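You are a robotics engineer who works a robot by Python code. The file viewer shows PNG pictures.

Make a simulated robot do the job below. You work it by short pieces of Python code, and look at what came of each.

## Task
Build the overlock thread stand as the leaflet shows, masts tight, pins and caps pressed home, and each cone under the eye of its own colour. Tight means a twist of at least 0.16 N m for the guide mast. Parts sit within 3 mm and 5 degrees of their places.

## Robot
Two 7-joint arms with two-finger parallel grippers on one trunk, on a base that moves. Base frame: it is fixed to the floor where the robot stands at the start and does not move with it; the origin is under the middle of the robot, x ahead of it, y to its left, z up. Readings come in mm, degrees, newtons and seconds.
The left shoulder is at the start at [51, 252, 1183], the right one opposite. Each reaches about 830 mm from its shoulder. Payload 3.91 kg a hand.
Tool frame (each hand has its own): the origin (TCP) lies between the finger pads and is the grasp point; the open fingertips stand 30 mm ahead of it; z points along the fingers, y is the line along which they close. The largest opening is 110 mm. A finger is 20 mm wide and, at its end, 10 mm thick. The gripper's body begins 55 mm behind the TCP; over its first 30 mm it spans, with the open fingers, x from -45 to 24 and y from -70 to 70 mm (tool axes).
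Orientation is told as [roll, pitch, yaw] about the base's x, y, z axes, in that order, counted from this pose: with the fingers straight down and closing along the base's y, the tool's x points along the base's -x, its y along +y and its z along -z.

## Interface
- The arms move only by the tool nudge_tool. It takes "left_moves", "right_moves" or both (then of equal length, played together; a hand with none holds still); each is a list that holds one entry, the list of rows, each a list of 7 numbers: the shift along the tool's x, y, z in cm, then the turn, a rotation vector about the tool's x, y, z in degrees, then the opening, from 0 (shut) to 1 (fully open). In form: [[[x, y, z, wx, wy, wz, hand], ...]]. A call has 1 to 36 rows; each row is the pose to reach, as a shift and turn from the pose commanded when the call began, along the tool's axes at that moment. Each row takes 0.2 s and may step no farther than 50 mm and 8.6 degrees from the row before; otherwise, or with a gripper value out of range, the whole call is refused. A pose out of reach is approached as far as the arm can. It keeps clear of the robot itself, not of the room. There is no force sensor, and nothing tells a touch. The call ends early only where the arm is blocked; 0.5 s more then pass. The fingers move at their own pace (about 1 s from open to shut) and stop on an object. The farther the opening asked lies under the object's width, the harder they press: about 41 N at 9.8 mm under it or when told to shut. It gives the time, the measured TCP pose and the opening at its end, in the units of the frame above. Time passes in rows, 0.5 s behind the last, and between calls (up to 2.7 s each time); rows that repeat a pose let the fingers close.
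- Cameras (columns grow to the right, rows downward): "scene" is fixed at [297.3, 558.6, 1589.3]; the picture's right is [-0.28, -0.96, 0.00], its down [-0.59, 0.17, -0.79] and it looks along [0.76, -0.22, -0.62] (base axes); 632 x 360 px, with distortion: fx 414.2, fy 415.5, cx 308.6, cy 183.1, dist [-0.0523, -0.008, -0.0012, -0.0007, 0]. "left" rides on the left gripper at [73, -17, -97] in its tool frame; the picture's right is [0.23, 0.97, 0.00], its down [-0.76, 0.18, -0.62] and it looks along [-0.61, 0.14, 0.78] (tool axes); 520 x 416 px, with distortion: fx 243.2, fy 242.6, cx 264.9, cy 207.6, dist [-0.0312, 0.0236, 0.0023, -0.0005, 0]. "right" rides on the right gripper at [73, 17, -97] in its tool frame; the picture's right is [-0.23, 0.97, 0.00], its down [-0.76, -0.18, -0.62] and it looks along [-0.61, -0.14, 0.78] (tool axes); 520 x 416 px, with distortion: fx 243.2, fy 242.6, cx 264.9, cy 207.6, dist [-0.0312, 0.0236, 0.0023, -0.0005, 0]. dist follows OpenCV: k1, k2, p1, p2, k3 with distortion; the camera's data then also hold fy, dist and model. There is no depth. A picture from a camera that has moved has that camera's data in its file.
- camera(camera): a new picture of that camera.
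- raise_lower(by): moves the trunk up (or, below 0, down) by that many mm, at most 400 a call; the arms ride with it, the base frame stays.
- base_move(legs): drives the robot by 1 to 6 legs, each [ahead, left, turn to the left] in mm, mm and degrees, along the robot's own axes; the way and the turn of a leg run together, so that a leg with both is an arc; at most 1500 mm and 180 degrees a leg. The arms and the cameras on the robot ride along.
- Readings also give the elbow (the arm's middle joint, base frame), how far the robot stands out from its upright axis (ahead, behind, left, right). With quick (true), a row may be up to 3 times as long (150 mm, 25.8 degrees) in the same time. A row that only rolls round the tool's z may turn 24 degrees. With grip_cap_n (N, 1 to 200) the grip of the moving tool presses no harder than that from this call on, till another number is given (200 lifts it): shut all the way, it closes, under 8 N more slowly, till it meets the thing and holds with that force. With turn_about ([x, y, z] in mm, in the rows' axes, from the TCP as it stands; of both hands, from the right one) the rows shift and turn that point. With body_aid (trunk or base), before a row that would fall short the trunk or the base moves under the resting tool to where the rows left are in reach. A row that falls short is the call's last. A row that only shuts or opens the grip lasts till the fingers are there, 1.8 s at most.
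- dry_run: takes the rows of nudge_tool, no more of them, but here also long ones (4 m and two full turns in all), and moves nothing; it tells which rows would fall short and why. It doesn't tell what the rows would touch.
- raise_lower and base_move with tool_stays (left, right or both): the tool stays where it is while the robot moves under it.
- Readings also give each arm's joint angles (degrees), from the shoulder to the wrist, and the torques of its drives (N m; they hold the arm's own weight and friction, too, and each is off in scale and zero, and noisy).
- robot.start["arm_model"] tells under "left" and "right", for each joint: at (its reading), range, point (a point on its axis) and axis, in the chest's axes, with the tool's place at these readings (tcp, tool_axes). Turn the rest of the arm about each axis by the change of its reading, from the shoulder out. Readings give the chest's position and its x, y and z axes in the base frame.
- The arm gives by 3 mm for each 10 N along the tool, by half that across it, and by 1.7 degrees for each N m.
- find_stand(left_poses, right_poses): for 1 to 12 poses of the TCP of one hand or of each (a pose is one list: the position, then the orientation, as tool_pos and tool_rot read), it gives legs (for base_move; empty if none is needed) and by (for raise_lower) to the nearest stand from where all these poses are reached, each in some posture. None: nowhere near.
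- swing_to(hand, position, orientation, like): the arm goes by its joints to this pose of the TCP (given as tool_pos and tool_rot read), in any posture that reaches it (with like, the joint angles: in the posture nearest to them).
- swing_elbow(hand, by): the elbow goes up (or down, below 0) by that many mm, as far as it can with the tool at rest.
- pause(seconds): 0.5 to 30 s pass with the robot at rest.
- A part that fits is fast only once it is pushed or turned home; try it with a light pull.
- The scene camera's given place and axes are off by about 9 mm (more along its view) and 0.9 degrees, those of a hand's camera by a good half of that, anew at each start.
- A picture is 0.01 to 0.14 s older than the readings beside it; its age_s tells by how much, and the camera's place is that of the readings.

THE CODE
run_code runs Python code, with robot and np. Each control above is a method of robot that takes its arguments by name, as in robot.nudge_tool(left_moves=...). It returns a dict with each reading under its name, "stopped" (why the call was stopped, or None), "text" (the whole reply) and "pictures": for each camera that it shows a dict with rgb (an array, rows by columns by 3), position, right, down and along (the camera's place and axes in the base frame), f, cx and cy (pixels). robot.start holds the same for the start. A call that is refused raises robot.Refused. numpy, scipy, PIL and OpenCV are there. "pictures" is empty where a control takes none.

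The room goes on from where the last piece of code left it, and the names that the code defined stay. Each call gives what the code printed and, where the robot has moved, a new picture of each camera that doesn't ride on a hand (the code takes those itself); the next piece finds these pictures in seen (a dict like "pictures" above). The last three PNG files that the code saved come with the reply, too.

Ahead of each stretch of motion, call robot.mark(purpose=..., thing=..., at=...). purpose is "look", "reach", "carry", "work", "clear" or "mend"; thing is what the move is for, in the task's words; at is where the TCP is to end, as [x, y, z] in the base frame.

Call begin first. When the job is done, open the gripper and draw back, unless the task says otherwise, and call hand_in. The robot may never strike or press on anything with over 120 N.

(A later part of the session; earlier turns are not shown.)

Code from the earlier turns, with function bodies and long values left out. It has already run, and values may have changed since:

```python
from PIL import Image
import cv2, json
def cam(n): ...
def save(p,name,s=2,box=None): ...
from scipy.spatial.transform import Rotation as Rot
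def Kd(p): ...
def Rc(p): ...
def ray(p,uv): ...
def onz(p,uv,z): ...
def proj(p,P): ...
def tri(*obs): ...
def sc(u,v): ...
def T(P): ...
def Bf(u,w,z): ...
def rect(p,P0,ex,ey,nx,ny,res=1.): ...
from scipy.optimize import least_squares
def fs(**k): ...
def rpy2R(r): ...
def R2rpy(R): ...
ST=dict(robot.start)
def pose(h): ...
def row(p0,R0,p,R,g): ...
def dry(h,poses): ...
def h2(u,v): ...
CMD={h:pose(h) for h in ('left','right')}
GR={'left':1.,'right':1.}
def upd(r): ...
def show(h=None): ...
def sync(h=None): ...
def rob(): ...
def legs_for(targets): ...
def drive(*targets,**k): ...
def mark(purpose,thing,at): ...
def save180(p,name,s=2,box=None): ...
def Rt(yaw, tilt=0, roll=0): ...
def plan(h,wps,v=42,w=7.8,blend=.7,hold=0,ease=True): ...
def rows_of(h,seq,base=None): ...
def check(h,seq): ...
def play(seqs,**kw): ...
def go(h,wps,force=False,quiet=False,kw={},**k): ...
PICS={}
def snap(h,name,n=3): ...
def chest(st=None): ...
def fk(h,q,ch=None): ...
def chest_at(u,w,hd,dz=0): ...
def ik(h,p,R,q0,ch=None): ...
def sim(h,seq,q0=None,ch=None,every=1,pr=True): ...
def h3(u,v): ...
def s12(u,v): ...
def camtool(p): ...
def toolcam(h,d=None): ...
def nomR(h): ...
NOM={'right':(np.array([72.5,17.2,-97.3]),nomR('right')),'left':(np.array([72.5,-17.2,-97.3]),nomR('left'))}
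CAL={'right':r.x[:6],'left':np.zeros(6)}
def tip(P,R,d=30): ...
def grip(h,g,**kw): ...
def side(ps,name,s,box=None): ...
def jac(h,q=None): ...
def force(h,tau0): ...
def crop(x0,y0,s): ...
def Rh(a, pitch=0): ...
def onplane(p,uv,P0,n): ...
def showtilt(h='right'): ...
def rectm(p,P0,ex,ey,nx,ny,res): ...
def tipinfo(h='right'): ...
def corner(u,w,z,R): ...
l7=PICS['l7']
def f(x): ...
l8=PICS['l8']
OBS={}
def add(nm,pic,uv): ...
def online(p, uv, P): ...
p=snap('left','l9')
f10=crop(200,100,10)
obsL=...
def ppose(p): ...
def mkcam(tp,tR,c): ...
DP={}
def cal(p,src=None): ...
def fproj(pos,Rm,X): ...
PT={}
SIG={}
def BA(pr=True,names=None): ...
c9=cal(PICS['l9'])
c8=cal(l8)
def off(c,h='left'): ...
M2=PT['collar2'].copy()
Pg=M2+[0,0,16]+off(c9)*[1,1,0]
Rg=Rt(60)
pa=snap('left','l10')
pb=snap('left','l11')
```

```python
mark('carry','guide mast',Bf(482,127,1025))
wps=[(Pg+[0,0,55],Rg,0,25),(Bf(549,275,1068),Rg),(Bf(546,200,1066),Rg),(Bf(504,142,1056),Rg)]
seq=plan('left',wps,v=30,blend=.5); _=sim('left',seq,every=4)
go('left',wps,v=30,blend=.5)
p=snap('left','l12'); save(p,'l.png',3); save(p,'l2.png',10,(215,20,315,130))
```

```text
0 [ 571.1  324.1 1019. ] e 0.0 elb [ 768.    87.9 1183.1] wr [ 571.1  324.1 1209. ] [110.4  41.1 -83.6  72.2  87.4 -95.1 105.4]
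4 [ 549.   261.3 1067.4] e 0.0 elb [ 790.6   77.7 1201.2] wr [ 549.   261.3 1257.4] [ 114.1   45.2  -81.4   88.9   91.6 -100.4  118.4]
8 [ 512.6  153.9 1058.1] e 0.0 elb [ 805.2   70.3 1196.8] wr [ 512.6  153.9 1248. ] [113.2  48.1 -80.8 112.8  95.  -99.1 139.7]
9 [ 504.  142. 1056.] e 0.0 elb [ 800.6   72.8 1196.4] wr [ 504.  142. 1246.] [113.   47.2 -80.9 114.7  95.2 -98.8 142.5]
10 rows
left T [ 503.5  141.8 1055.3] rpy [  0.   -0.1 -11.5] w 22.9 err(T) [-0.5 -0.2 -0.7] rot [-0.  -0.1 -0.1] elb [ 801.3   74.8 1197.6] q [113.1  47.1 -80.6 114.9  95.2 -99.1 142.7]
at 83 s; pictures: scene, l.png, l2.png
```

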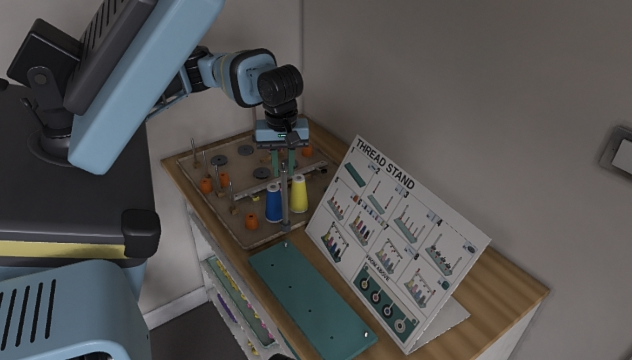

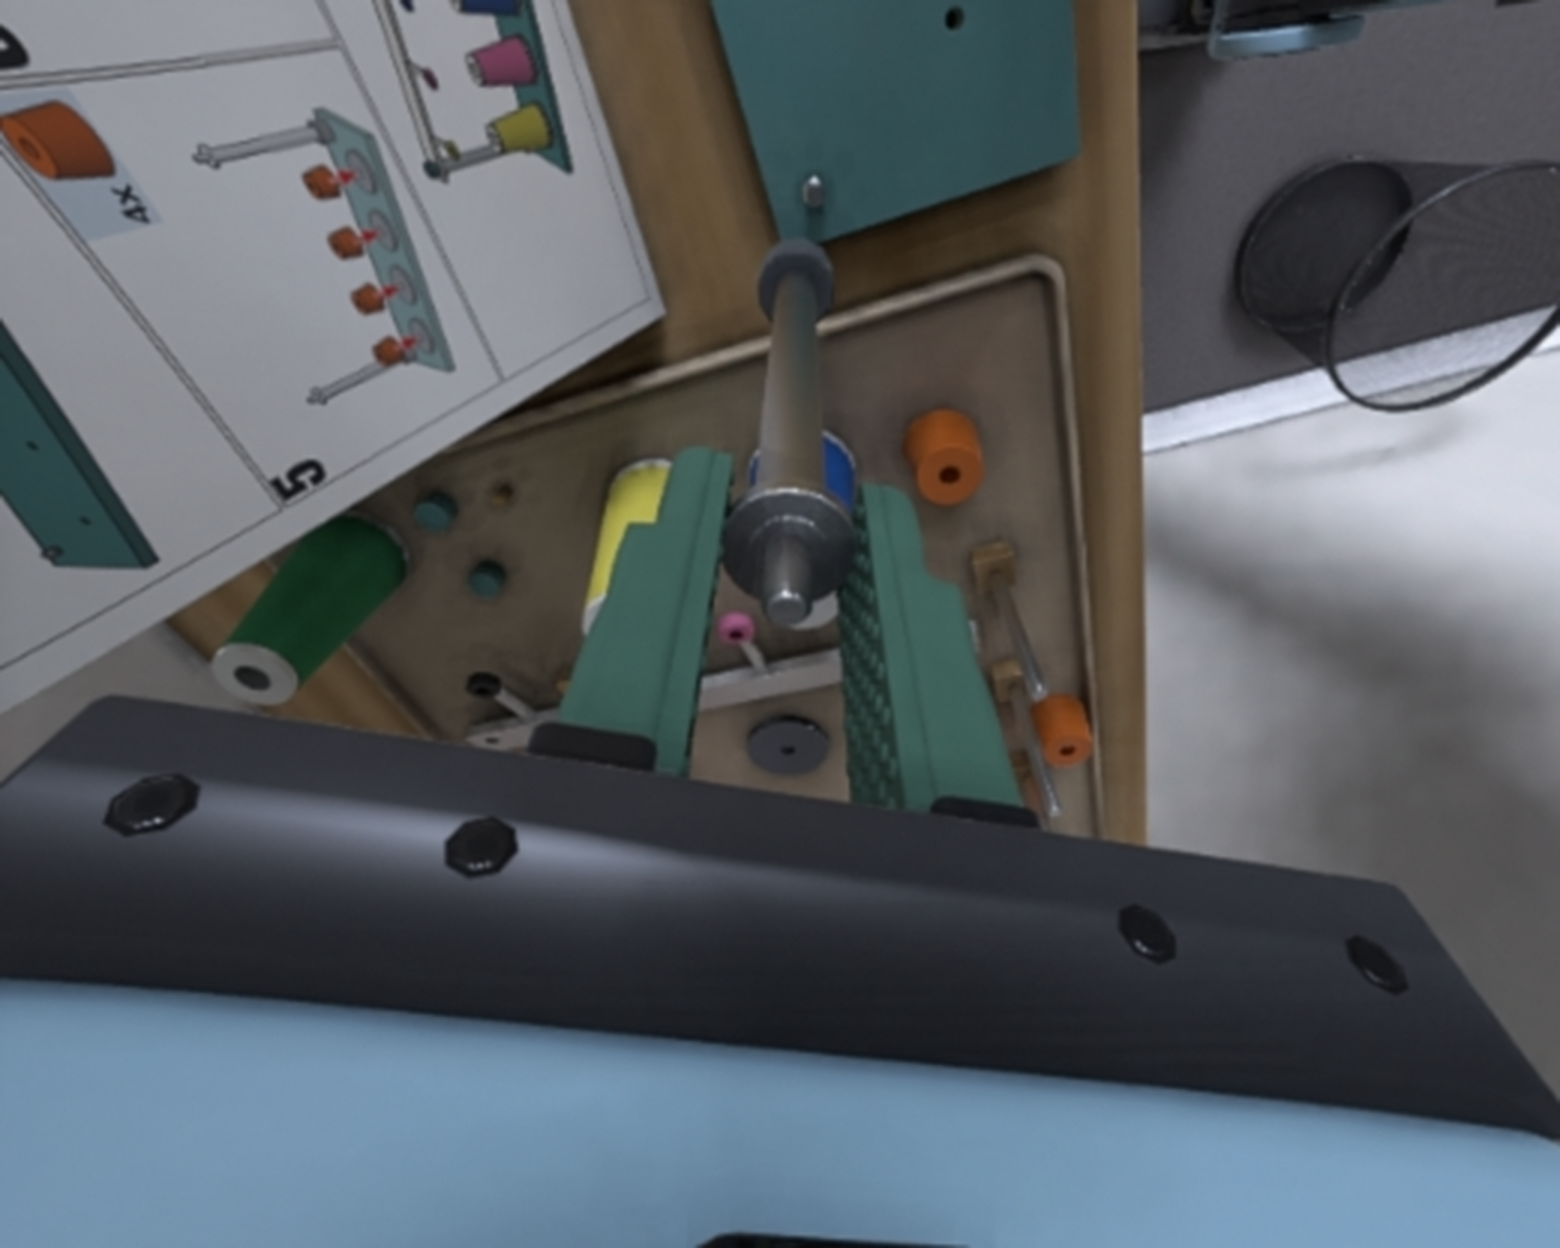

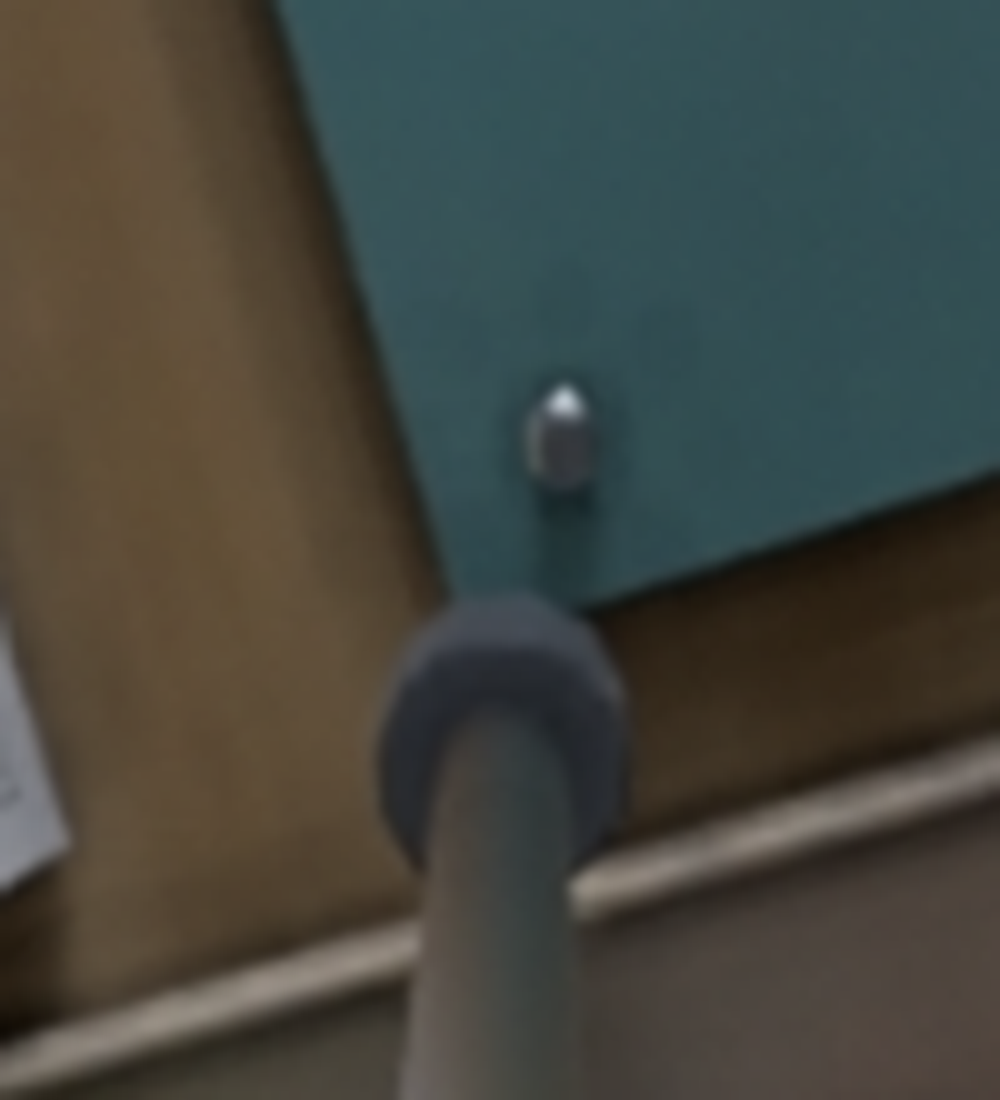

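```python
def blob(p,uv,r=5,dark=True):
    g=p['rgb'].mean(2); u,v=uv
    for it in range(4):
        x0,y0=int(round(u)),int(round(v)); ys,xs=np.mgrid[y0-r:y0+r+1,x0-r:x0+r+1]; ok=(xs>=0)&(ys>=0)&(xs<g.shape[1])&(ys<g.shape[0])
        w=g[np.clip(ys,0,g.shape[0]-1),np.clip(xs,0,g.shape[1]-1)]; d=np.hypot(xs-u,ys-v); bg=np.median(w[(d>r-1.2)&(d<r+.5)])
        a=(bg-w) if dark else (w-bg); a=a*(d<r)*ok; m=a.max(); a=np.clip(a,.25*m,.6*m)-.25*m
        u,v=(a*xs).sum()/a.sum(),(a*ys).sum()/a.sum()
    return (u,v)
l12=PICS['l12']; f10=crop(215,20,10)
for i,q in enumerate([(191,192),(364,188),(538,182),(712,176)]): add('h%d'%(i+1),'l7',blob(l7,h3(*q),6))
add('h4','l12',blob(l12,h3(954,17),6)); SIG.update(h1=.25,h2=.25,h3=.25,h4=.25)
for nm,q in [('cap1',(434,514)),('cap2',(487,582)),('hold1',(950,474)),('green',(252,678)),('peye',(736,634)),('keye',(483,691)),('disc1',(788,750)),('hold3',(1067,750)),('barB',(492,741)),('pcFL',(1080,155)),('leafBL',(666,315))]: add(nm,'l12',h3(*q))
add('pcFL','l7',h3(835,63)); add('leafBL','l7',h3(851,447))
add('studL','l12',f10(561,452)); add('studL','l7',h3(797,320))
g5=crop(180,50,5)
for nm,q in [('collar2',(415,667)),('cap1',(259,270)),('cap2',(335,458)),('barB',(265,850)),('disc2',(579,923))]: add(nm,'l10',g5(*q))
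BA()
def circ(P,r,R=np.eye(3),n=72):
    t=np.linspace(0,2*np.pi,n+1); return np.array(P)+r*(np.outer(np.cos(t),R[:,0])+np.outer(np.sin(t),R[:,1]))
def overlay(p,c,curves,name,s,box,gain=1.):
    im=Image.fromarray(np.clip(p['rgb']*gain,0,255).astype(np.uint8)).crop(box); im=np.array(im.resize((int(im.width*s),int(im.height*s)),Image.BICUBIC))
    for cv,col in curves:
        uv=(proj(c,cv)+.5-np.array(box[:2]))*s-.5
        for q in uv[::2]: cv2.circle(im,(int(round(q[0]*16)),int(round(q[1]*16))),16,col,-1,cv2.LINE_AA,4)
    if name: Image.fromarray(im).save(name)
    return im
c=cal(l12); tc=toolcam('left',CAL['left'])
def inhand(x,y,z,r): return circ(c['tp']+c['tR']@np.array([x,y,z]),r,c['tR'])
print('collar in hand',onz(tc,g5(1217-800,667),15.7))
RED=(255,0,0);GRN=(0,255,0);YEL=(255,255,0)
overlay(l12,c,[(inhand(0,0,204,13),RED),(inhand(0,0,182,13),GRN),(inhand(0,0,182,7),GRN),(inhand(0,0,15.7,12),YEL),(circ(PT['studL'],4),RED),(circ(PT['studL']-[0,0,11],4),GRN)],'l.png',8,(215,40,315,220),1.5)
print([T(onz(cal(l7),OBS['h%d'%i]['l7'],PT['h4'][2])) for i in (1,2,3,4)])
```

```text
cal [-2.68  3.22  4.14  0.19 -0.32  0.11  9.23  0.94 -0.18] sd [0.67 0.4  1.08 0.13 0.15 0.13 0.15 0.3  0.7 ] rms 0.49
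blue [607.2 169.4 907.5] sd [0.6 0.6 1.5] [0.1, 0.3, 0.3]
yeye [674.1 147.7 836.6] sd [0.8 0.8 1.9] [0.2, 0.4, 0.3]
peye [672.3 227.5 838. ] sd [1.  0.7 2. ] [0.5, 0.5, 0.2, 0.3]
barF [732.8 112.4 817.1] sd [1.  1.  2.1] [0.0, 0.1, 0.1]
disc1 [800.5 237.6 812.4] sd [2.1 1.  2.9] [0.2, 0.2, 0.3]
cap2 [615.2 361.  811.4] sd [1.1 0.9 2.5] [0.5, 0.1, 0.2, 0.3]
pin4 [687.5  81.4 911.2] sd [0.7 0.8 1.4] [0.1, 0.1, 0.1]
hold2 [824.6 116.5 836.8] sd [1.4 1.2 2.1] [0.0, 0.2, 0.1]
cap1 [566.5 361.6 815.1] sd [0.9 0.8 2.4] [0.9, 0.5, 0.4, 0.4, 0.2]
hold1 [609.9  98.2 836.9] sd [0.7 0.8 1.7] [0.0, 0.0, 0.1]
disc2 [794.1 338.7 811.5] sd [2.1 0.9 2.7] [0.1, 0.2, 0.1]
beye [670.9 307.6 837.8] sd [2.1 0.8 4.1] [0.4, 0.4]
keye [670.2 387.8 838.1] sd [1.8 1.  2.9] [0.2, 0.3, 0.2]
barB [728.1 424.1 818.3] sd [2.4 1.1 3.2] [0.1, 0.3, 0.3, 0.3]
hold4 [814.7 423.6 836.4] sd [5.4 1.4 5.5] [0.1, 0.1]
disc3 [944.4 154.  811.2] sd [5.5 3.6 5.6] [0.3, 0.2]
yellow [601.7 247.9 908.6] sd [0.9 0.6 2.4] [0.3, 0.3]
leafc [ 497.6  357.3 1062.2] sd [0.7 1.2 1.7] [0.1, 0.2]
hold3 [822.   59.3 839.3] sd [2.  2.  2.6] [0.0, 0.0]
green [578.4 422.5 909.6] sd [1.4 1.3 2.4] [0.2, 0.3]
collar2 [569.7 323.7 991.2] sd [0.8 0.4 1.5] [0.3, 0.3, 0.1]
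h4 [444.3  66.  817.9] sd [0.8 0.7 2.6] [0.0, 0.0]
pcFL [498.8  26.6 820. ] sd [0.8 0.9 3. ] [0.2, 0.3]
leafBL [510.4 205.2 807.2] sd [1.3 1.3 4.5] [0.0, 0.0]
studL [481.3 128.  826.2] sd [0.8 0.8 3.5] [0.1, 0.1]
collar in hand [ 0.6  0.5 15.7]
[array([205.3,  67.4, 817.9]), array([284.8,  67. , 817.9]), array([364.6,  66.4, 817.9]), array([444.4,  66. , 817.9])]
at 83 s; pictures: l.png
```

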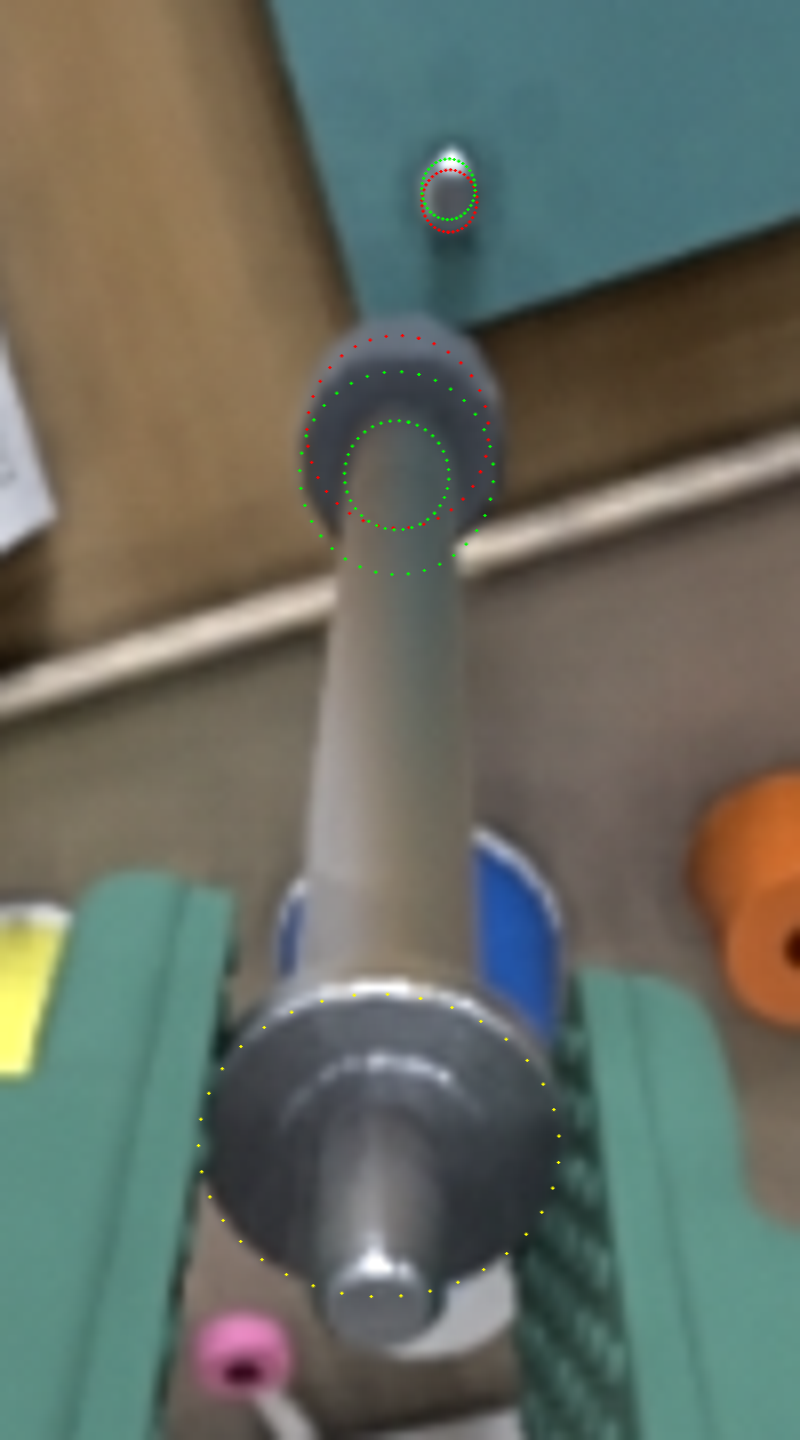

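```python
from scipy.ndimage import map_coordinates
def samp(p,uv):
    uv=np.atleast_2d(uv); return np.stack([map_coordinates(p['rgb'][...,k],[uv[:,1],uv[:,0]],order=3,mode='nearest') for k in range(3)],1)
def hull_pts(c,circs):
    uv=np.concatenate([proj(c,x) for x in circs]).astype(np.float32); H=cv2.convexHull(uv)[:,0]
    d=np.r_[0,np.cumsum(np.linalg.norm(np.diff(np.r_[H,H[:1]],axis=0),axis=1))]; s=np.arange(0,d[-1],1.); HH=np.r_[H,H[:1]]
    P=np.stack([np.interp(s,d,HH[:,0]),np.interp(s,d,HH[:,1])],1); tg=np.roll(P,-1,0)-np.roll(P,1,0); n=np.stack([tg[:,1],-tg[:,0]],1); n/=np.linalg.norm(n,axis=1)[:,None]
    if ((P-P.mean(0))*n).sum()<0: n=-n
    return P,n,H
def edges(p,P,n,rng=3,minc=6):
    t=np.arange(-rng,rng+.01,.125); out=[]; ok=[]
    S=samp(p,(P[:,None]+t[None,:,None]*n[:,None]).reshape(-1,2)).reshape(len(P),len(t),3)
    G=np.linalg.norm(S[:,8:]-S[:,:-8],axis=2); tt=t[4:-4]
    for i in range(len(P)):
        j=G[i].argmax(); ok.append(G[i,j]>minc and 0<j<len(tt)-1); out.append(P[i]+tt[j]*n[i])
    return np.array(out),np.array(ok)
def fit_outline(p,c,model,x0,sel=None,rng=3,prior=None,minc=6,it=2):
    x=np.array(x0,float)
    for k in range(it):
        P,n,_=hull_pts(c,model(x)); E,ok=edges(p,P,n,rng if k==0 else min(rng,2),minc)
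        if sel is not None: ok&=sel(P,n)
        E=E[ok]
        def f(y):
            uv=np.concatenate([proj(c,q) for q in model(y)]); H=uv[ConvexHull(uv).vertices]; a=H; b=np.roll(H,-1,0); e=b-a; nn=np.stack([e[:,1],-e[:,0]],1); nn/=np.linalg.norm(nn,axis=1)[:,None]
            d=((E[:,None]-a[None])*nn[None]).sum(2).max(1)
            return np.r_[d,prior(y)] if prior else d
        r=least_squares(f,x,loss='cauchy',f_scale=.3,diff_step=None,x_scale=1.); x=r.x
    return x,float(np.median(np.abs(r.fun[:len(E)]))),E
from scipy.spatial import ConvexHull
def footmodel(x): return [circ([x[0],x[1],204],x[2]),circ([x[0],x[1],178],x[2])]
x,e,E=fit_outline(l12,tc,footmodel,[2,.5,13.7],sel=lambda P,n:n[:,1]<.45); 
with np.printoptions(precision=2): print(x,e,len(E))
xf=x
def ov_tool(p,curves,name,s,box,gain=1.5,E=None):
    im=overlay(p,toolcam('left',CAL['left']),curves,None,s,box,gain)
    if E is not None:
        for q in (E+.5-np.array(box[:2]))*s-.5: cv2.circle(im,(int(q[0]),int(q[1])),2,(0,255,255),-1)
    Image.fromarray(im).save(name)
st=onz(c,f10(561,450),827.5); stt=c['tR'].T@(st-c['tp']); print('stud',T(st),stt)
ov_tool(l12,[(q,RED) for q in footmodel(x)]+[(circ(stt,4),RED),(circ(stt+[0,0,11],4),GRN)],'l.png',16,(240,50,295,115),E=E)
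```

```text
[ 2.55  0.5  13.45] 0.1811866803651788 60
stud [481.  128.  827.5] [ 27.3   1.2 227.9]
at 83 s; pictures: l.png
```

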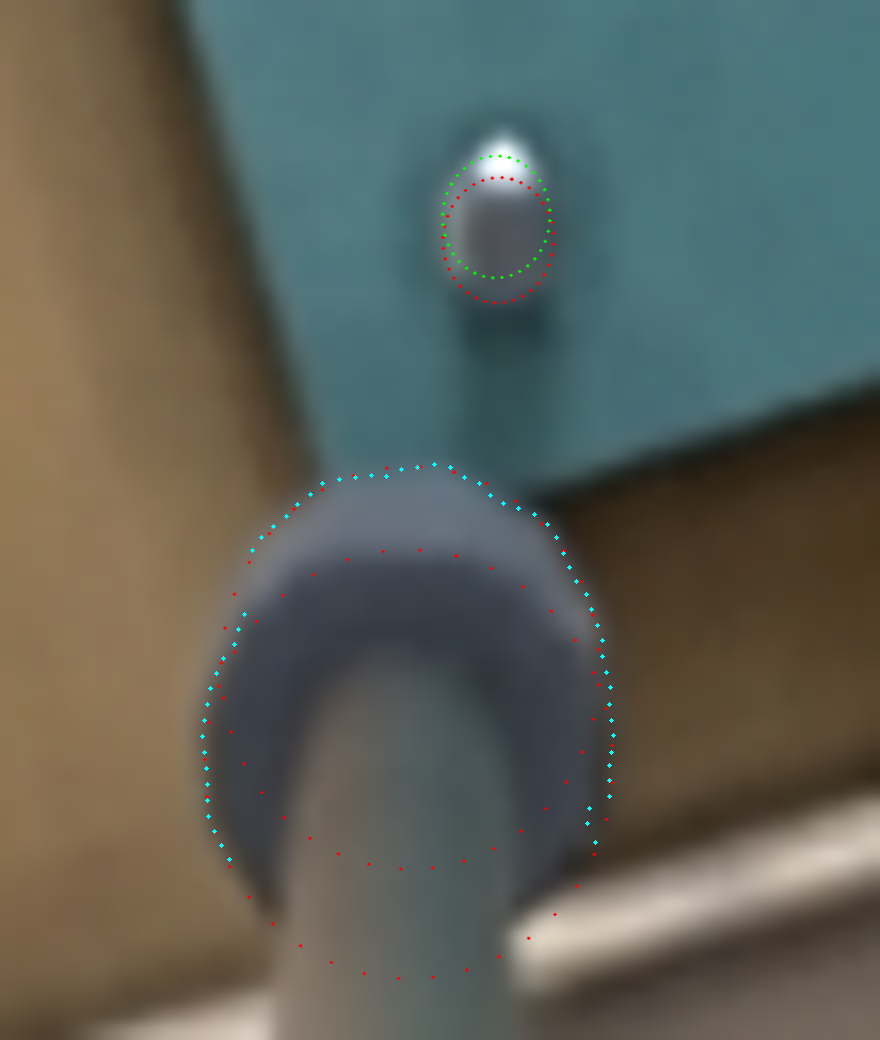

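```python
d=c['tR']@np.array([stt[0]-xf[0],stt[1]-xf[1],0]); d[2]=0
Pm=CMD['left'][0]+d; zoff=CMD['left'][0][2]-c['tp'][2]
def atz(P,z): return np.array([P[0],P[1],z])
def st8(h='left',t0=None):
    p,R=pose(h); q=np.array(ST[h+'_joint angles']); 
    print('T',T(p),'err',T(p)-T(CMD[h][0]),'rot',Rot.from_matrix(R@CMD[h][1].T).as_rotvec(degrees=True),'fk',T(fk(h,q)[0])-T(CMD[h][0]),'w',ST[h+'_width'],'tau',ST[h+'_joint torques'],'F',force(h,t0) if t0 is not None else '','q7',q[6])
go('left',[(atz(Pm,1046),Rg,0,14),(atz(Pm,1036),Rg,0,6)],blend=.3,quiet=True); st8(); t0=np.array(ST['left_joint torques'])
pa=snap('left','l13')
go('left',[(atz(Pm,1026),Rg,0,4)],quiet=True); st8(t0=t0)
pb=snap('left','l14'); side([pa,pb],'l.png',8,(215,30,315,130))
s=snap('scene','s14',4); save(s,'s.png',12,(255,200,325,270))
```

```text
T [ 482.5  128.7 1036.6] err [-0.5 -0.3  0.6] rot [-0.  -0.1 -0.1] fk [ 0.1 -0.5  0.6] w 22.9 tau [17.2, -0.04, 8.16, -0.35, 0.03, -0.09, 0.1] F  q7 146.8
T [ 482.8  128.6 1025.8] err [-0.2 -0.4 -0.2] rot [ 0.   0.  -0.1] fk [ 0.5  0.5 -0.2] w 22.9 tau [18.14, 1.45, 8.95, -0.11, 0.09, -0.1, 0.09] F [ 0.5 -0.2  2.6] q7 146.6
at 86 s; pictures: scene, l.png, s.png
```

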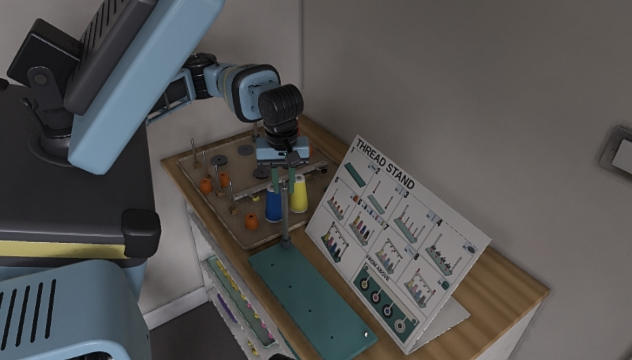

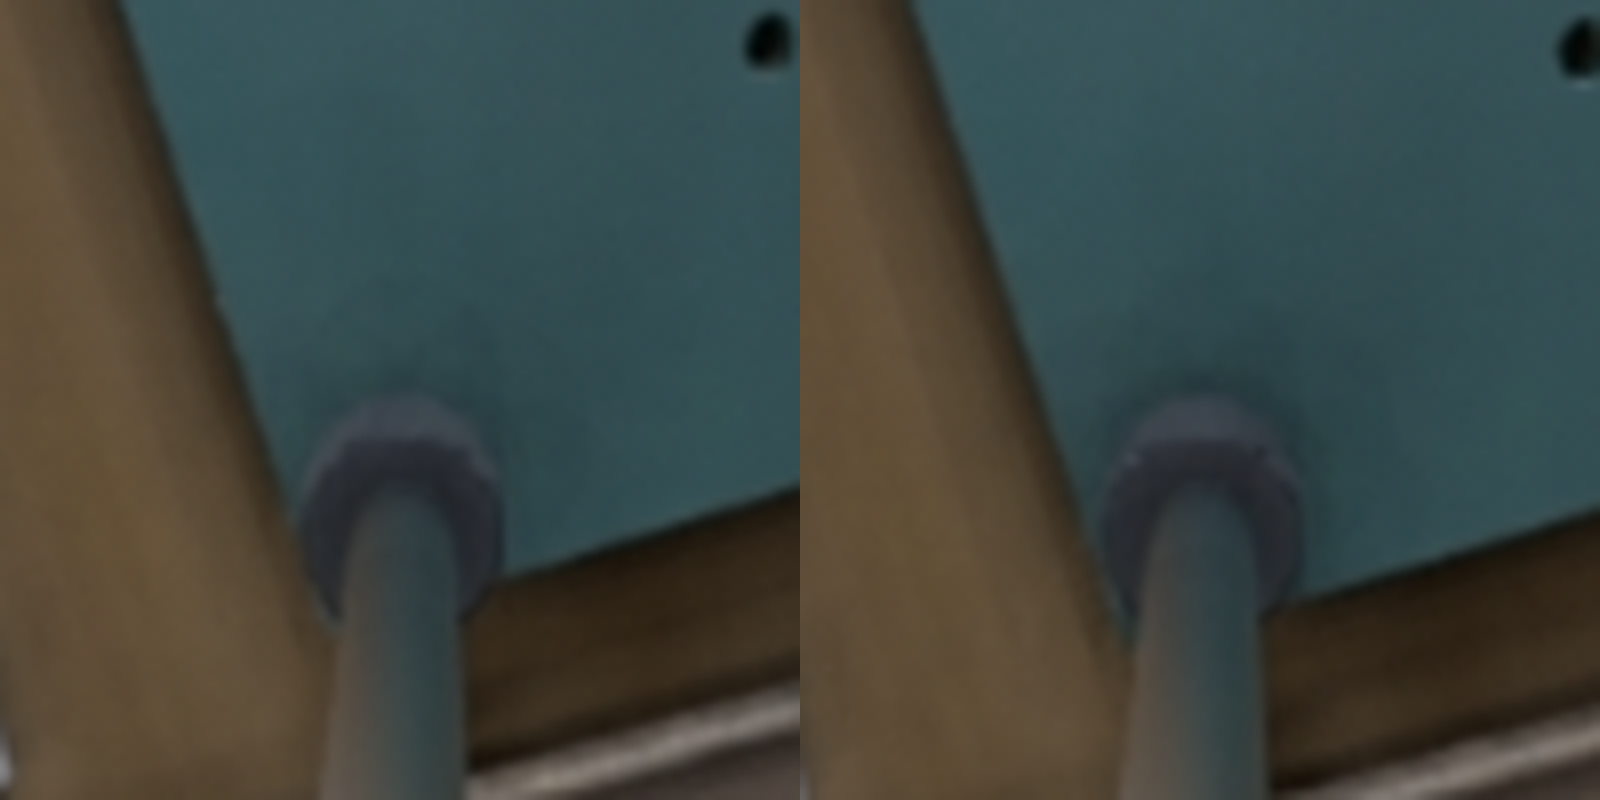

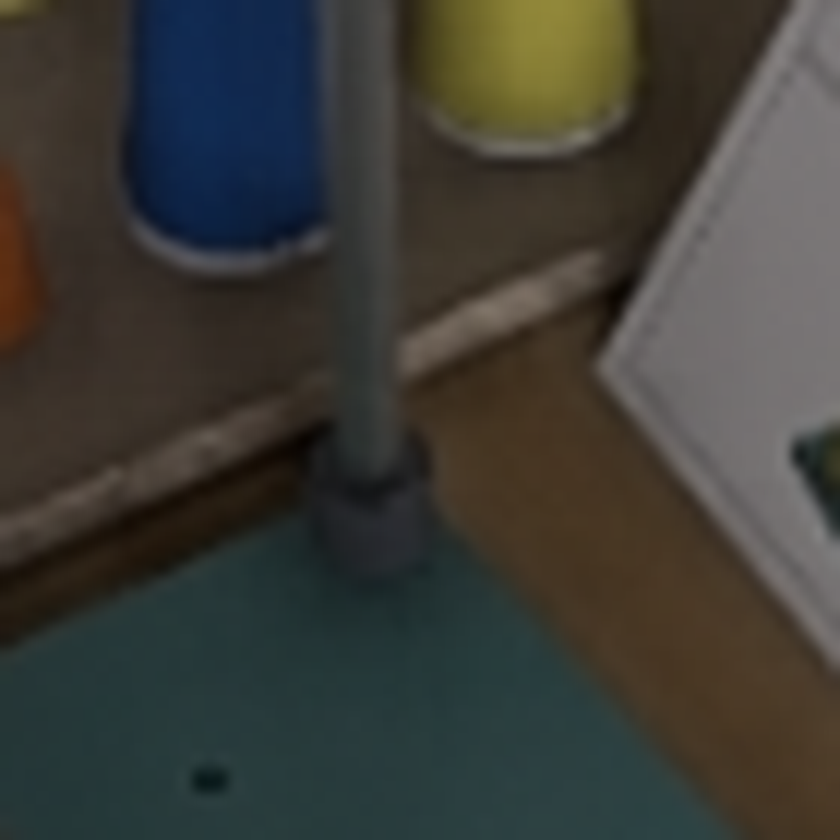

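```python
mark('work','guide mast',atz(Pm,1020))
go('left',[(atz(Pm,1020),Rg,0,3)],quiet=True); st8(t0=t0)
pb=snap('left','l15'); side([PICS['l14'],pb],'l.png',8,(215,30,315,130))
```

```text
T [ 482.7  128.3 1025.8] err [-0.3 -0.7  5.8] rot [-0.1 -0.1 -0.1] fk [ 0.2 -1.   5.8] w 22.9 tau [11.53, 0.32, 4.13, -0.11, -0.16, 0.12, 0.16] F [ -0.9   1.  -14.6] q7 146.5
at 86 s; pictures: scene, l.png
```

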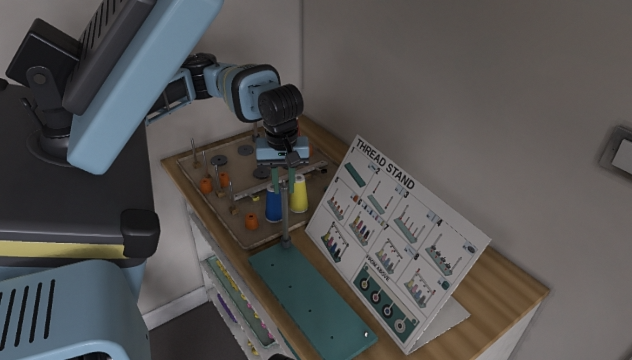

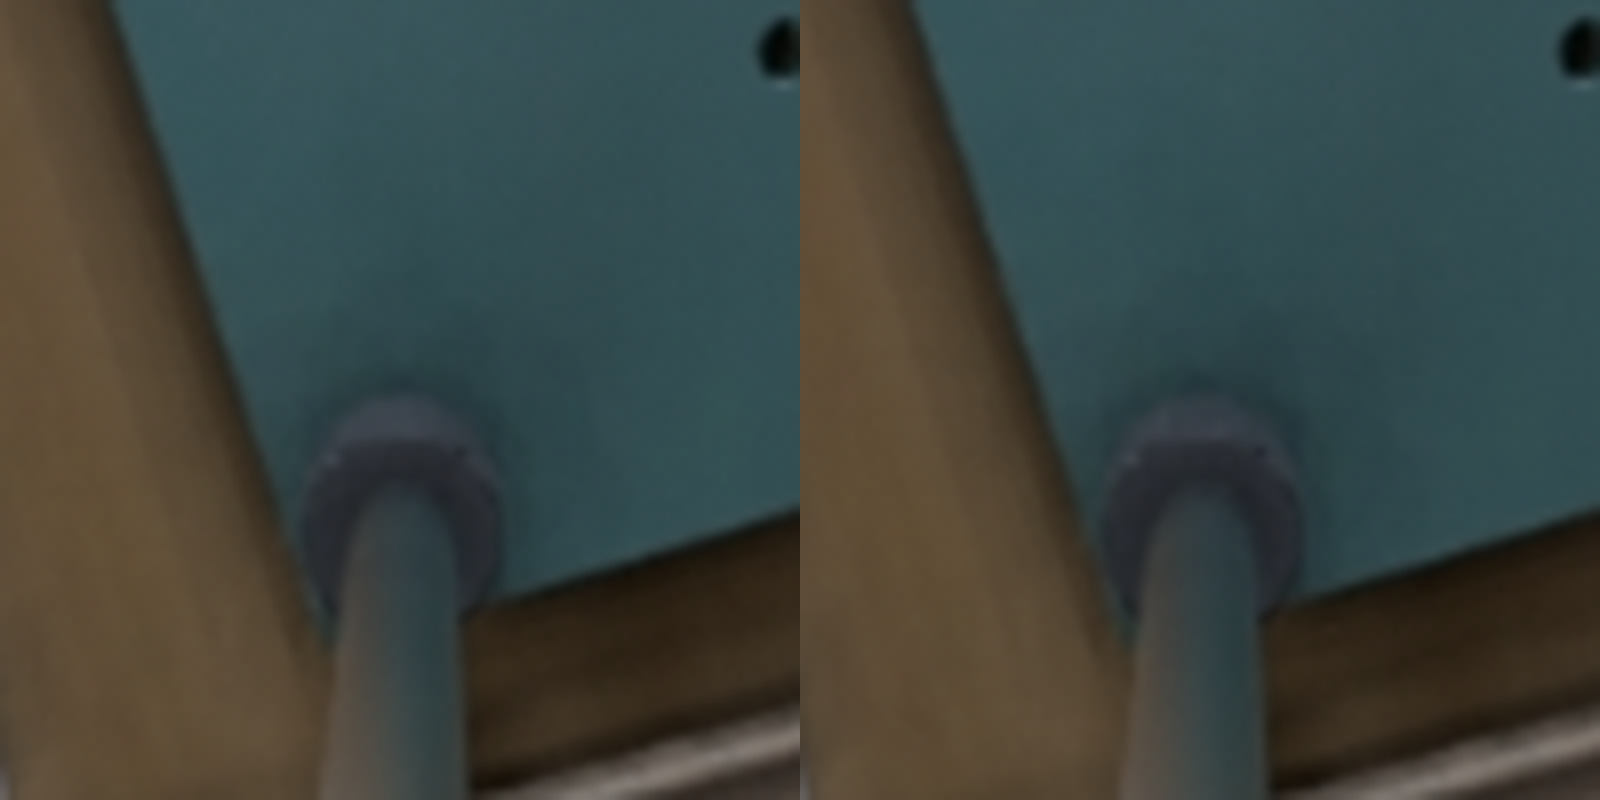

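```python
def roll(h,deg,step=20,g=None,dz=0,**kw):
    p,R=CMD[h]; n=int(np.ceil(abs(deg)/step)); g=GR[h] if g is None else g
    seq=[(p,R@Rot.from_euler('z',deg*(i+1)/n,degrees=True).as_matrix(),g) for i in range(n)]
    p0,R0=CMD[h]
    rows=[[0.,0.,0.,0.,0.,float(deg*(i+1)/n),float(g)] for i in range(n)]
    r=robot.nudge_tool(**{h+'_moves':[rows]},**kw); upd(r); CMD[h]=seq[-1][:2]; GR[h]=g
    if r['stopped']: print('STOPPED',r['stopped']); sync(h); raise RuntimeError('stopped')
    return r
Pm2=Pm+Rg[:,0]*1.3
play({'left':[(atz(Pm2,1021),Rg,0)]},grip_cap_n=22); st8(t0=t0)
roll('left',140); st8(t0=t0)
pb=snap('left','l16'); save(pb,'l.png',2)
```

```text
T [ 482.5  128.3 1025.8] err [ 0.6 -0.1  4.8] rot [-0.1 -0.1 -0.1] fk [ 1.2 -0.6  4.9] w 23.0 tau [13.37, 0.13, 5.68, 0.42, 0.2, 0.5, 0.09] F [-2.7 -0.6 -9.6] q7 146.7
T [ 479.1  127.9 1024.6] err [-2.7 -0.5  3.6] rot [-0.3  0.4 -0.3] fk [-1.6 -0.5  2.9] w 23.0 tau [13.63, 3.7, 4.83, -0.1, -0.18, -1.4, 0.05] F [ 7.2  0.7 -8.4] q7 6.7
at 89 s; pictures: scene, l.png
```

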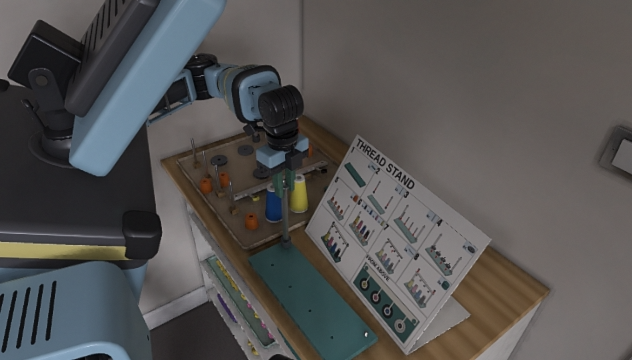

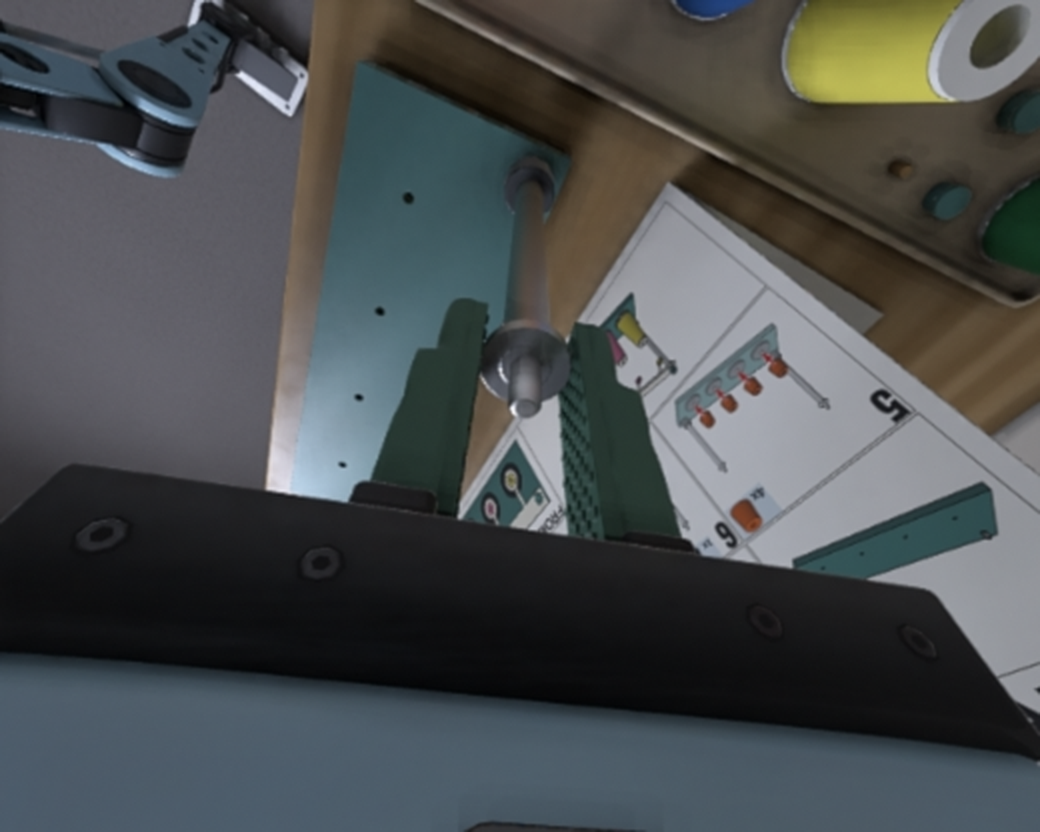

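```python
def roll(h,deg,step=20,g=None,about=None,**kw):
    p0,R0=CMD[h]; n=int(np.ceil(abs(deg)/step)); g=GR[h] if g is None else g
    rows=[[0.,0.,0.,0.,0.,float(deg*(i+1)/n),float(g)] for i in range(n)]
    R1=R0@Rot.from_euler('z',deg,degrees=True).as_matrix(); p1=p0
    if about is not None:
        a_=np.array(about,float); kw['turn_about']=[float(x) for x in a_]; p1=p0+R0@a_-R1@a_
    r=robot.nudge_tool(**{h+'_moves':[rows]},**kw); upd(r); CMD[h]=(p1,R1); GR[h]=g
    if r['stopped']: print('STOPPED',r['stopped']); sync(h); raise RuntimeError('stopped')
    return r
p,R=CMD['left']; play({'left':[(atz(Bf(479.3,128.3,0),1020.5),R,0)]}); st8(t0=t0)
try: roll('left',165,about=[1.8,.2,0])
except robot.Refused as ex: print(ex); roll('left',165)
st8(t0=t0)
pb=snap('left','l17'); save(pb,'l.png',2)
```

```text
T [ 479.   128.  1024.6] err [-0.3 -0.3  4.1] rot [-0.3  0.3 -0.3] fk [-1.8  1.3  4.2] w 23.0 tau [14.37, 1.35, 4.83, -0.23, -0.33, -0.57, 0.16] F [ 2.6  1.6 -8.6] q7 6.7
T [ 483.8  126.2 1023.1] err [ 1.  -1.4  2.6] rot [-0.1  0.1  0.2] fk [-0.3 -1.3  4.2] w 23.0 tau [14.97, 1.15, 6.41, -0.48, -0.34, 0.12, 0.01] F [-0.6  2.1 -6.6] q7 -158.0
at 92 s; pictures: scene, l.png
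```

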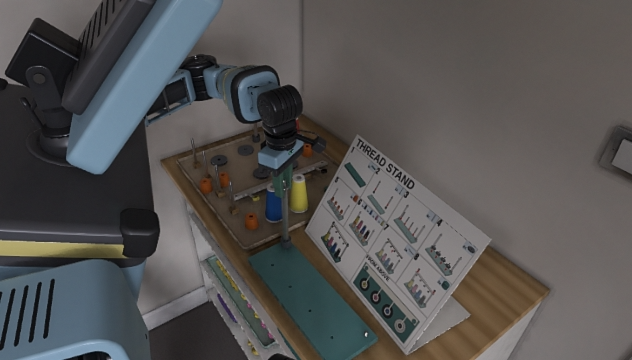

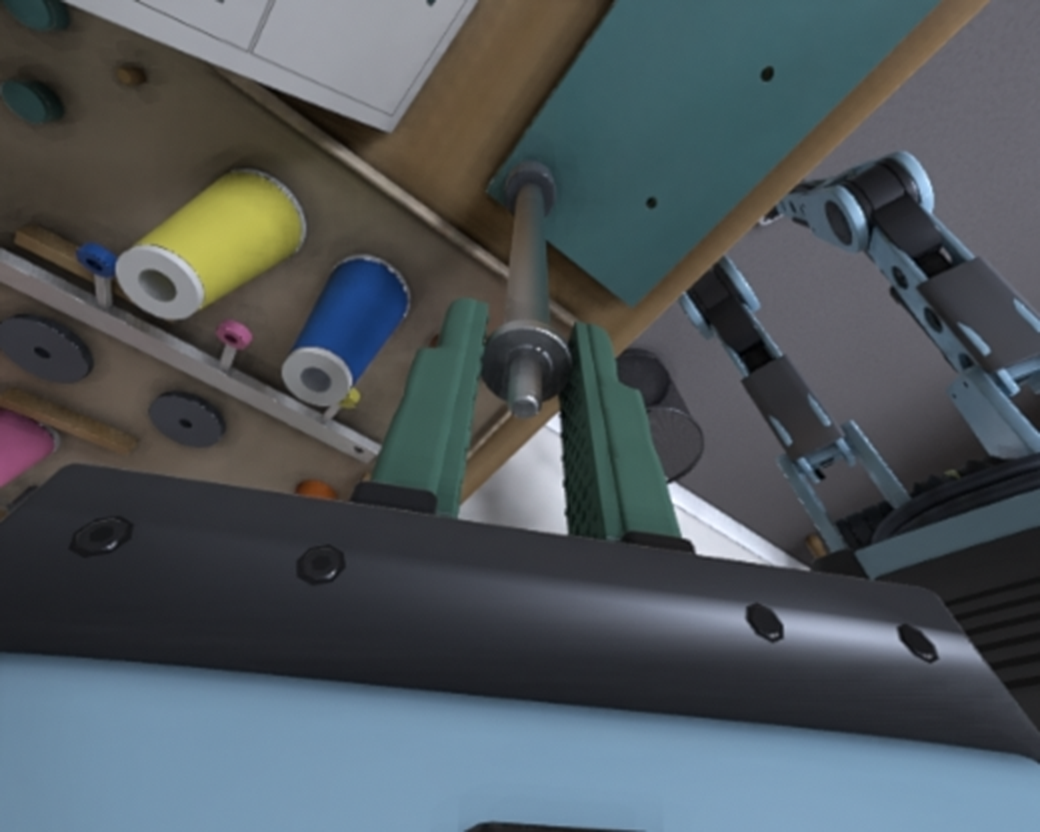

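```python
def addb(nm,pic,uv,r=5): add(nm,pic,blob(PICS[pic],uv,r))
addb('h4','l16',h2(408,198),6);addb('h3','l16',h2(380,311));addb('h2','l16',h2(359,397),4);addb('h1','l16',h2(342,464),4)
addb('h4','l17',h2(651,202),6);addb('h3','l17',h2(767,73),7)
for nm,q in [('cap1',(946,203)),('yellow',(1000,38)),('leafBL',(667,183)),('pcFL',(359,62))]: add(nm,'l16',h2(*q))
for nm,q in [('yellow',(155,286)),('blue',(315,379)),('peye',(229,338)),('beye',(93,265)),('disc1',(187,423)),('disc2',(42,352)),('barF',(358,449)),('leafBL',(392,132)),('pcFL',(633,305))]: add(nm,'l17',h2(*q))
for k in ('l13','l14'):
    addb('h4',k,proj(cal(PICS[k]),PT['h4'])[0],6)
BA(names=['h1','h2','h3','h4','studL','pcFL','blue','yellow','disc1','disc2','barF','cap1','collar2'])
tc=toolcam('left',CAL['left'])
print([onz(tc,g5(1217-800,667),z) for z in (13,14,15,16)])
print(fit_outline(l12,tc,footmodel,[2,.5,13.7],sel=lambda P,n:n[:,1]<.45)[0])
```

```text
cal [-3.15  3.5   4.34  0.25 -0.19  0.17  9.2   0.81 -0.18] sd [0.48 0.29 0.89 0.08 0.1  0.11 0.15 0.22 0.7 ] rms 0.58
blue [607.3 169.7 907.7] sd [0.5 0.5 1.3] [0.6, 0.3, 0.3, 0.4]
barF [733.  112.8 816.4] sd [0.9 0.8 1.7] [0.1, 0.2, 0.2, 0.5]
disc1 [800.8 237.8 810.4] sd [1.9 0.8 2.3] [0.4, 0.1, 0.5, 0.7]
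cap1 [566.1 361.8 813.4] sd [0.7 0.7 1.8] [0.9, 0.7, 0.7, 0.1, 0.5, 0.7]
disc2 [794.  339.  810.1] sd [1.9 0.8 2. ] [0.0, 0.2, 0.1, 0.1]
yellow [602.1 248.1 909.7] sd [0.5 0.4 1.2] [1.1, 0.3, 0.4, 0.1]
collar2 [569.9 323.7 990.8] sd [0.7 0.4 1.4] [0.2, 0.4, 0.1]
h1 [205.8  66.4 818. ] sd [2.  1.  2.7] [0.1, 0.1]
h2 [284.7  66.3 816.9] sd [1.4 0.7 2.4] [0.1, 0.1]
h3 [364.6  65.9 817.2] sd [0.7 0.5 1.7] [0.1, 0.0, 0.0]
h4 [444.2  65.8 816.5] sd [0.4 0.4 1.6] [0.1, 0.1, 0.1, 0.2, 0.1, 0.0]
pcFL [498.7  26.4 815.6] sd [0.5 0.6 2. ] [0.9, 0.7, 0.5, 0.7]
studL [481.2 128.1 824.5] sd [0.6 0.6 3.3] [0.1, 0.1]
[array([ 2.3,  0.2, 13. ]), array([ 1.7,  0.3, 14. ]), array([ 1. ,  0.4, 15. ]), array([ 0.4,  0.6, 16. ])]
[ 2.8  0.4 13.5]
at 92 s; pictures: none, as the robot has not moved
```

```python
p,R=CMD['left']; A2=Bf(481.4,127.8,0)
play({'left':[(atz(A2,1023),R,0),(atz(A2,1023),R,.33)]}); st8()
roll('left',-320,step=23); st8(); t0=np.array(ST['left_joint torques'])
pa=snap('left','l18')
grip('left',0,grip_cap_n=22); st8(t0=t0)
p,R=CMD['left']
roll('left',120); st8(t0=t0)
pb=snap('left','l19'); side([pa,pb],'l.png',5,(180,50,340,250))
```

```text
T [ 481.4  127.6 1023.6] err [-0.  -0.2  0.6] rot [-0.1  0.   0.1] fk [-0.8  1.9 -0.7] w 35.8 tau [16.54, 0.75, 8.05, 0.65, 0.03, -0.06, 0.09] F  q7 -158.0
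T [ 481.5  128.1 1022.5] err [ 0.1  0.3 -0.5] rot [-0.1 -0.2  0.1] fk [-0.2  1.6 -1.6] w 35.8 tau [16.41, 1.35, 7.89, -0.09, 0.08, -0.08, 0.04] F  q7 161.9
left T [ 481.5  127.9 1022.6] rpy [ 0.  -0.1  3.3] w 23.1 err(T) [ 0.1  0.1 -0.4] rot [ 0.  -0.1 -0.3] elb [ 786.5   77.7 1183.6] q [110.4  44.2 -83.4 116.5  91.7 -95.6 161.6]
T [ 481.5  127.9 1022.6] err [ 0.1  0.1 -0.4] rot [ 0.  -0.1 -0.3] fk [-0.1  1.9 -1. ] w 23.1 tau [16.6, 1.04, 8.05, 0.14, 0.04, -0.04, 0.05] F [-0.3  0.1  0.4] q7 161.6
T [ 480.1  128.8 1022.6] err [-1.3  1.  -0.4] rot [-0.2  0.2 -0.3] fk [-1.2  1.9 -1.5] w 23.1 tau [17.47, 1.69, 8.34, 0.07, -0.16, -0.57, -0.01] F [2.4 0.8 2.5] q7 41.4
at 98 s; pictures: scene, l.png
```

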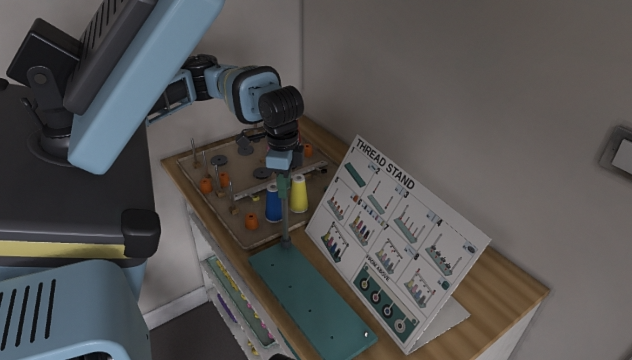

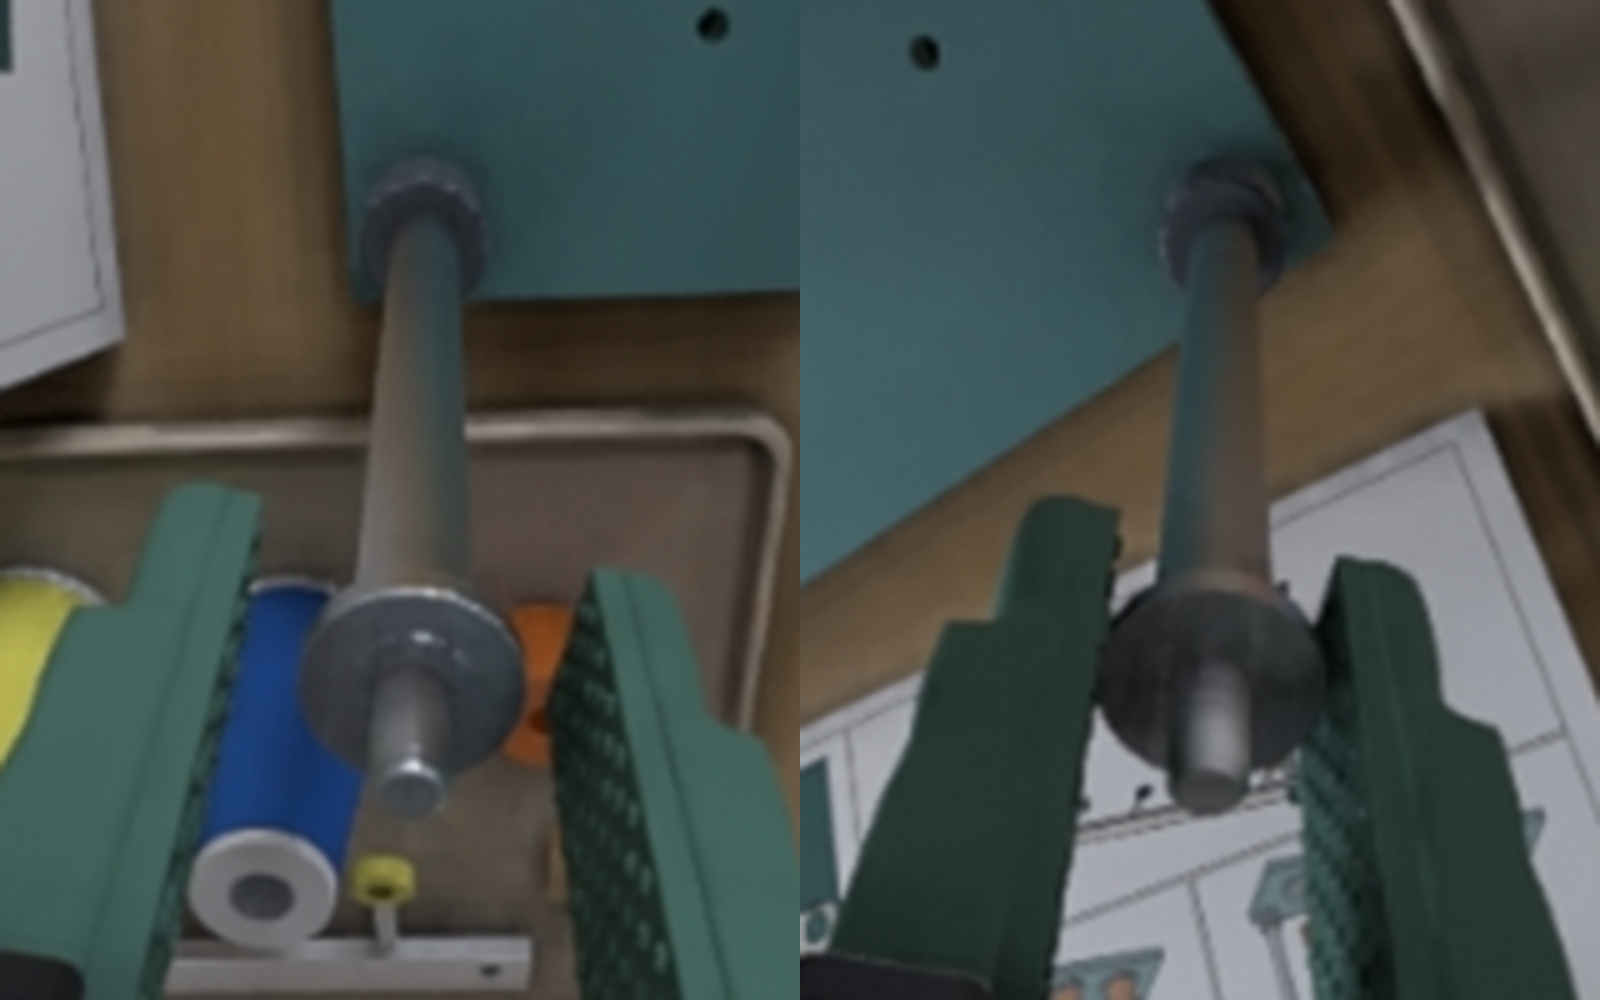

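```python
for i in range(2):
    roll('left',95); st8(t0=t0); snap('left','l20_%d'%i)
    if ST['left_joint torques'][6]<-.25: break
side([PICS['l19']]+[PICS['l20_%d'%j] for j in range(i+1)],'l.png',10,(240,70,295,125))
```

```text
T [ 480.8  127.4 1022. ] err [-0.6 -0.4 -1. ] rot [-0.   0.1 -0.4] fk [-0.6  1.2 -1.8] w 23.1 tau [17.89, 2.86, 8.38, -0.85, -0.4, -0.85, 0.01] F [4.1 2.3 3.1] q7 -53.5
T [ 481.2  127.1 1021.4] err [-0.2 -0.7 -1.6] rot [-0.1 -0.1 -0.1] fk [ 0.4  0.4 -1.2] w 23.1 tau [17.98, 0.92, 8.9, 0.77, 0.05, -0.12, 0.07] F [ 0.  -0.2  3.8] q7 -148.1
at 101 s; pictures: scene, l.png
```

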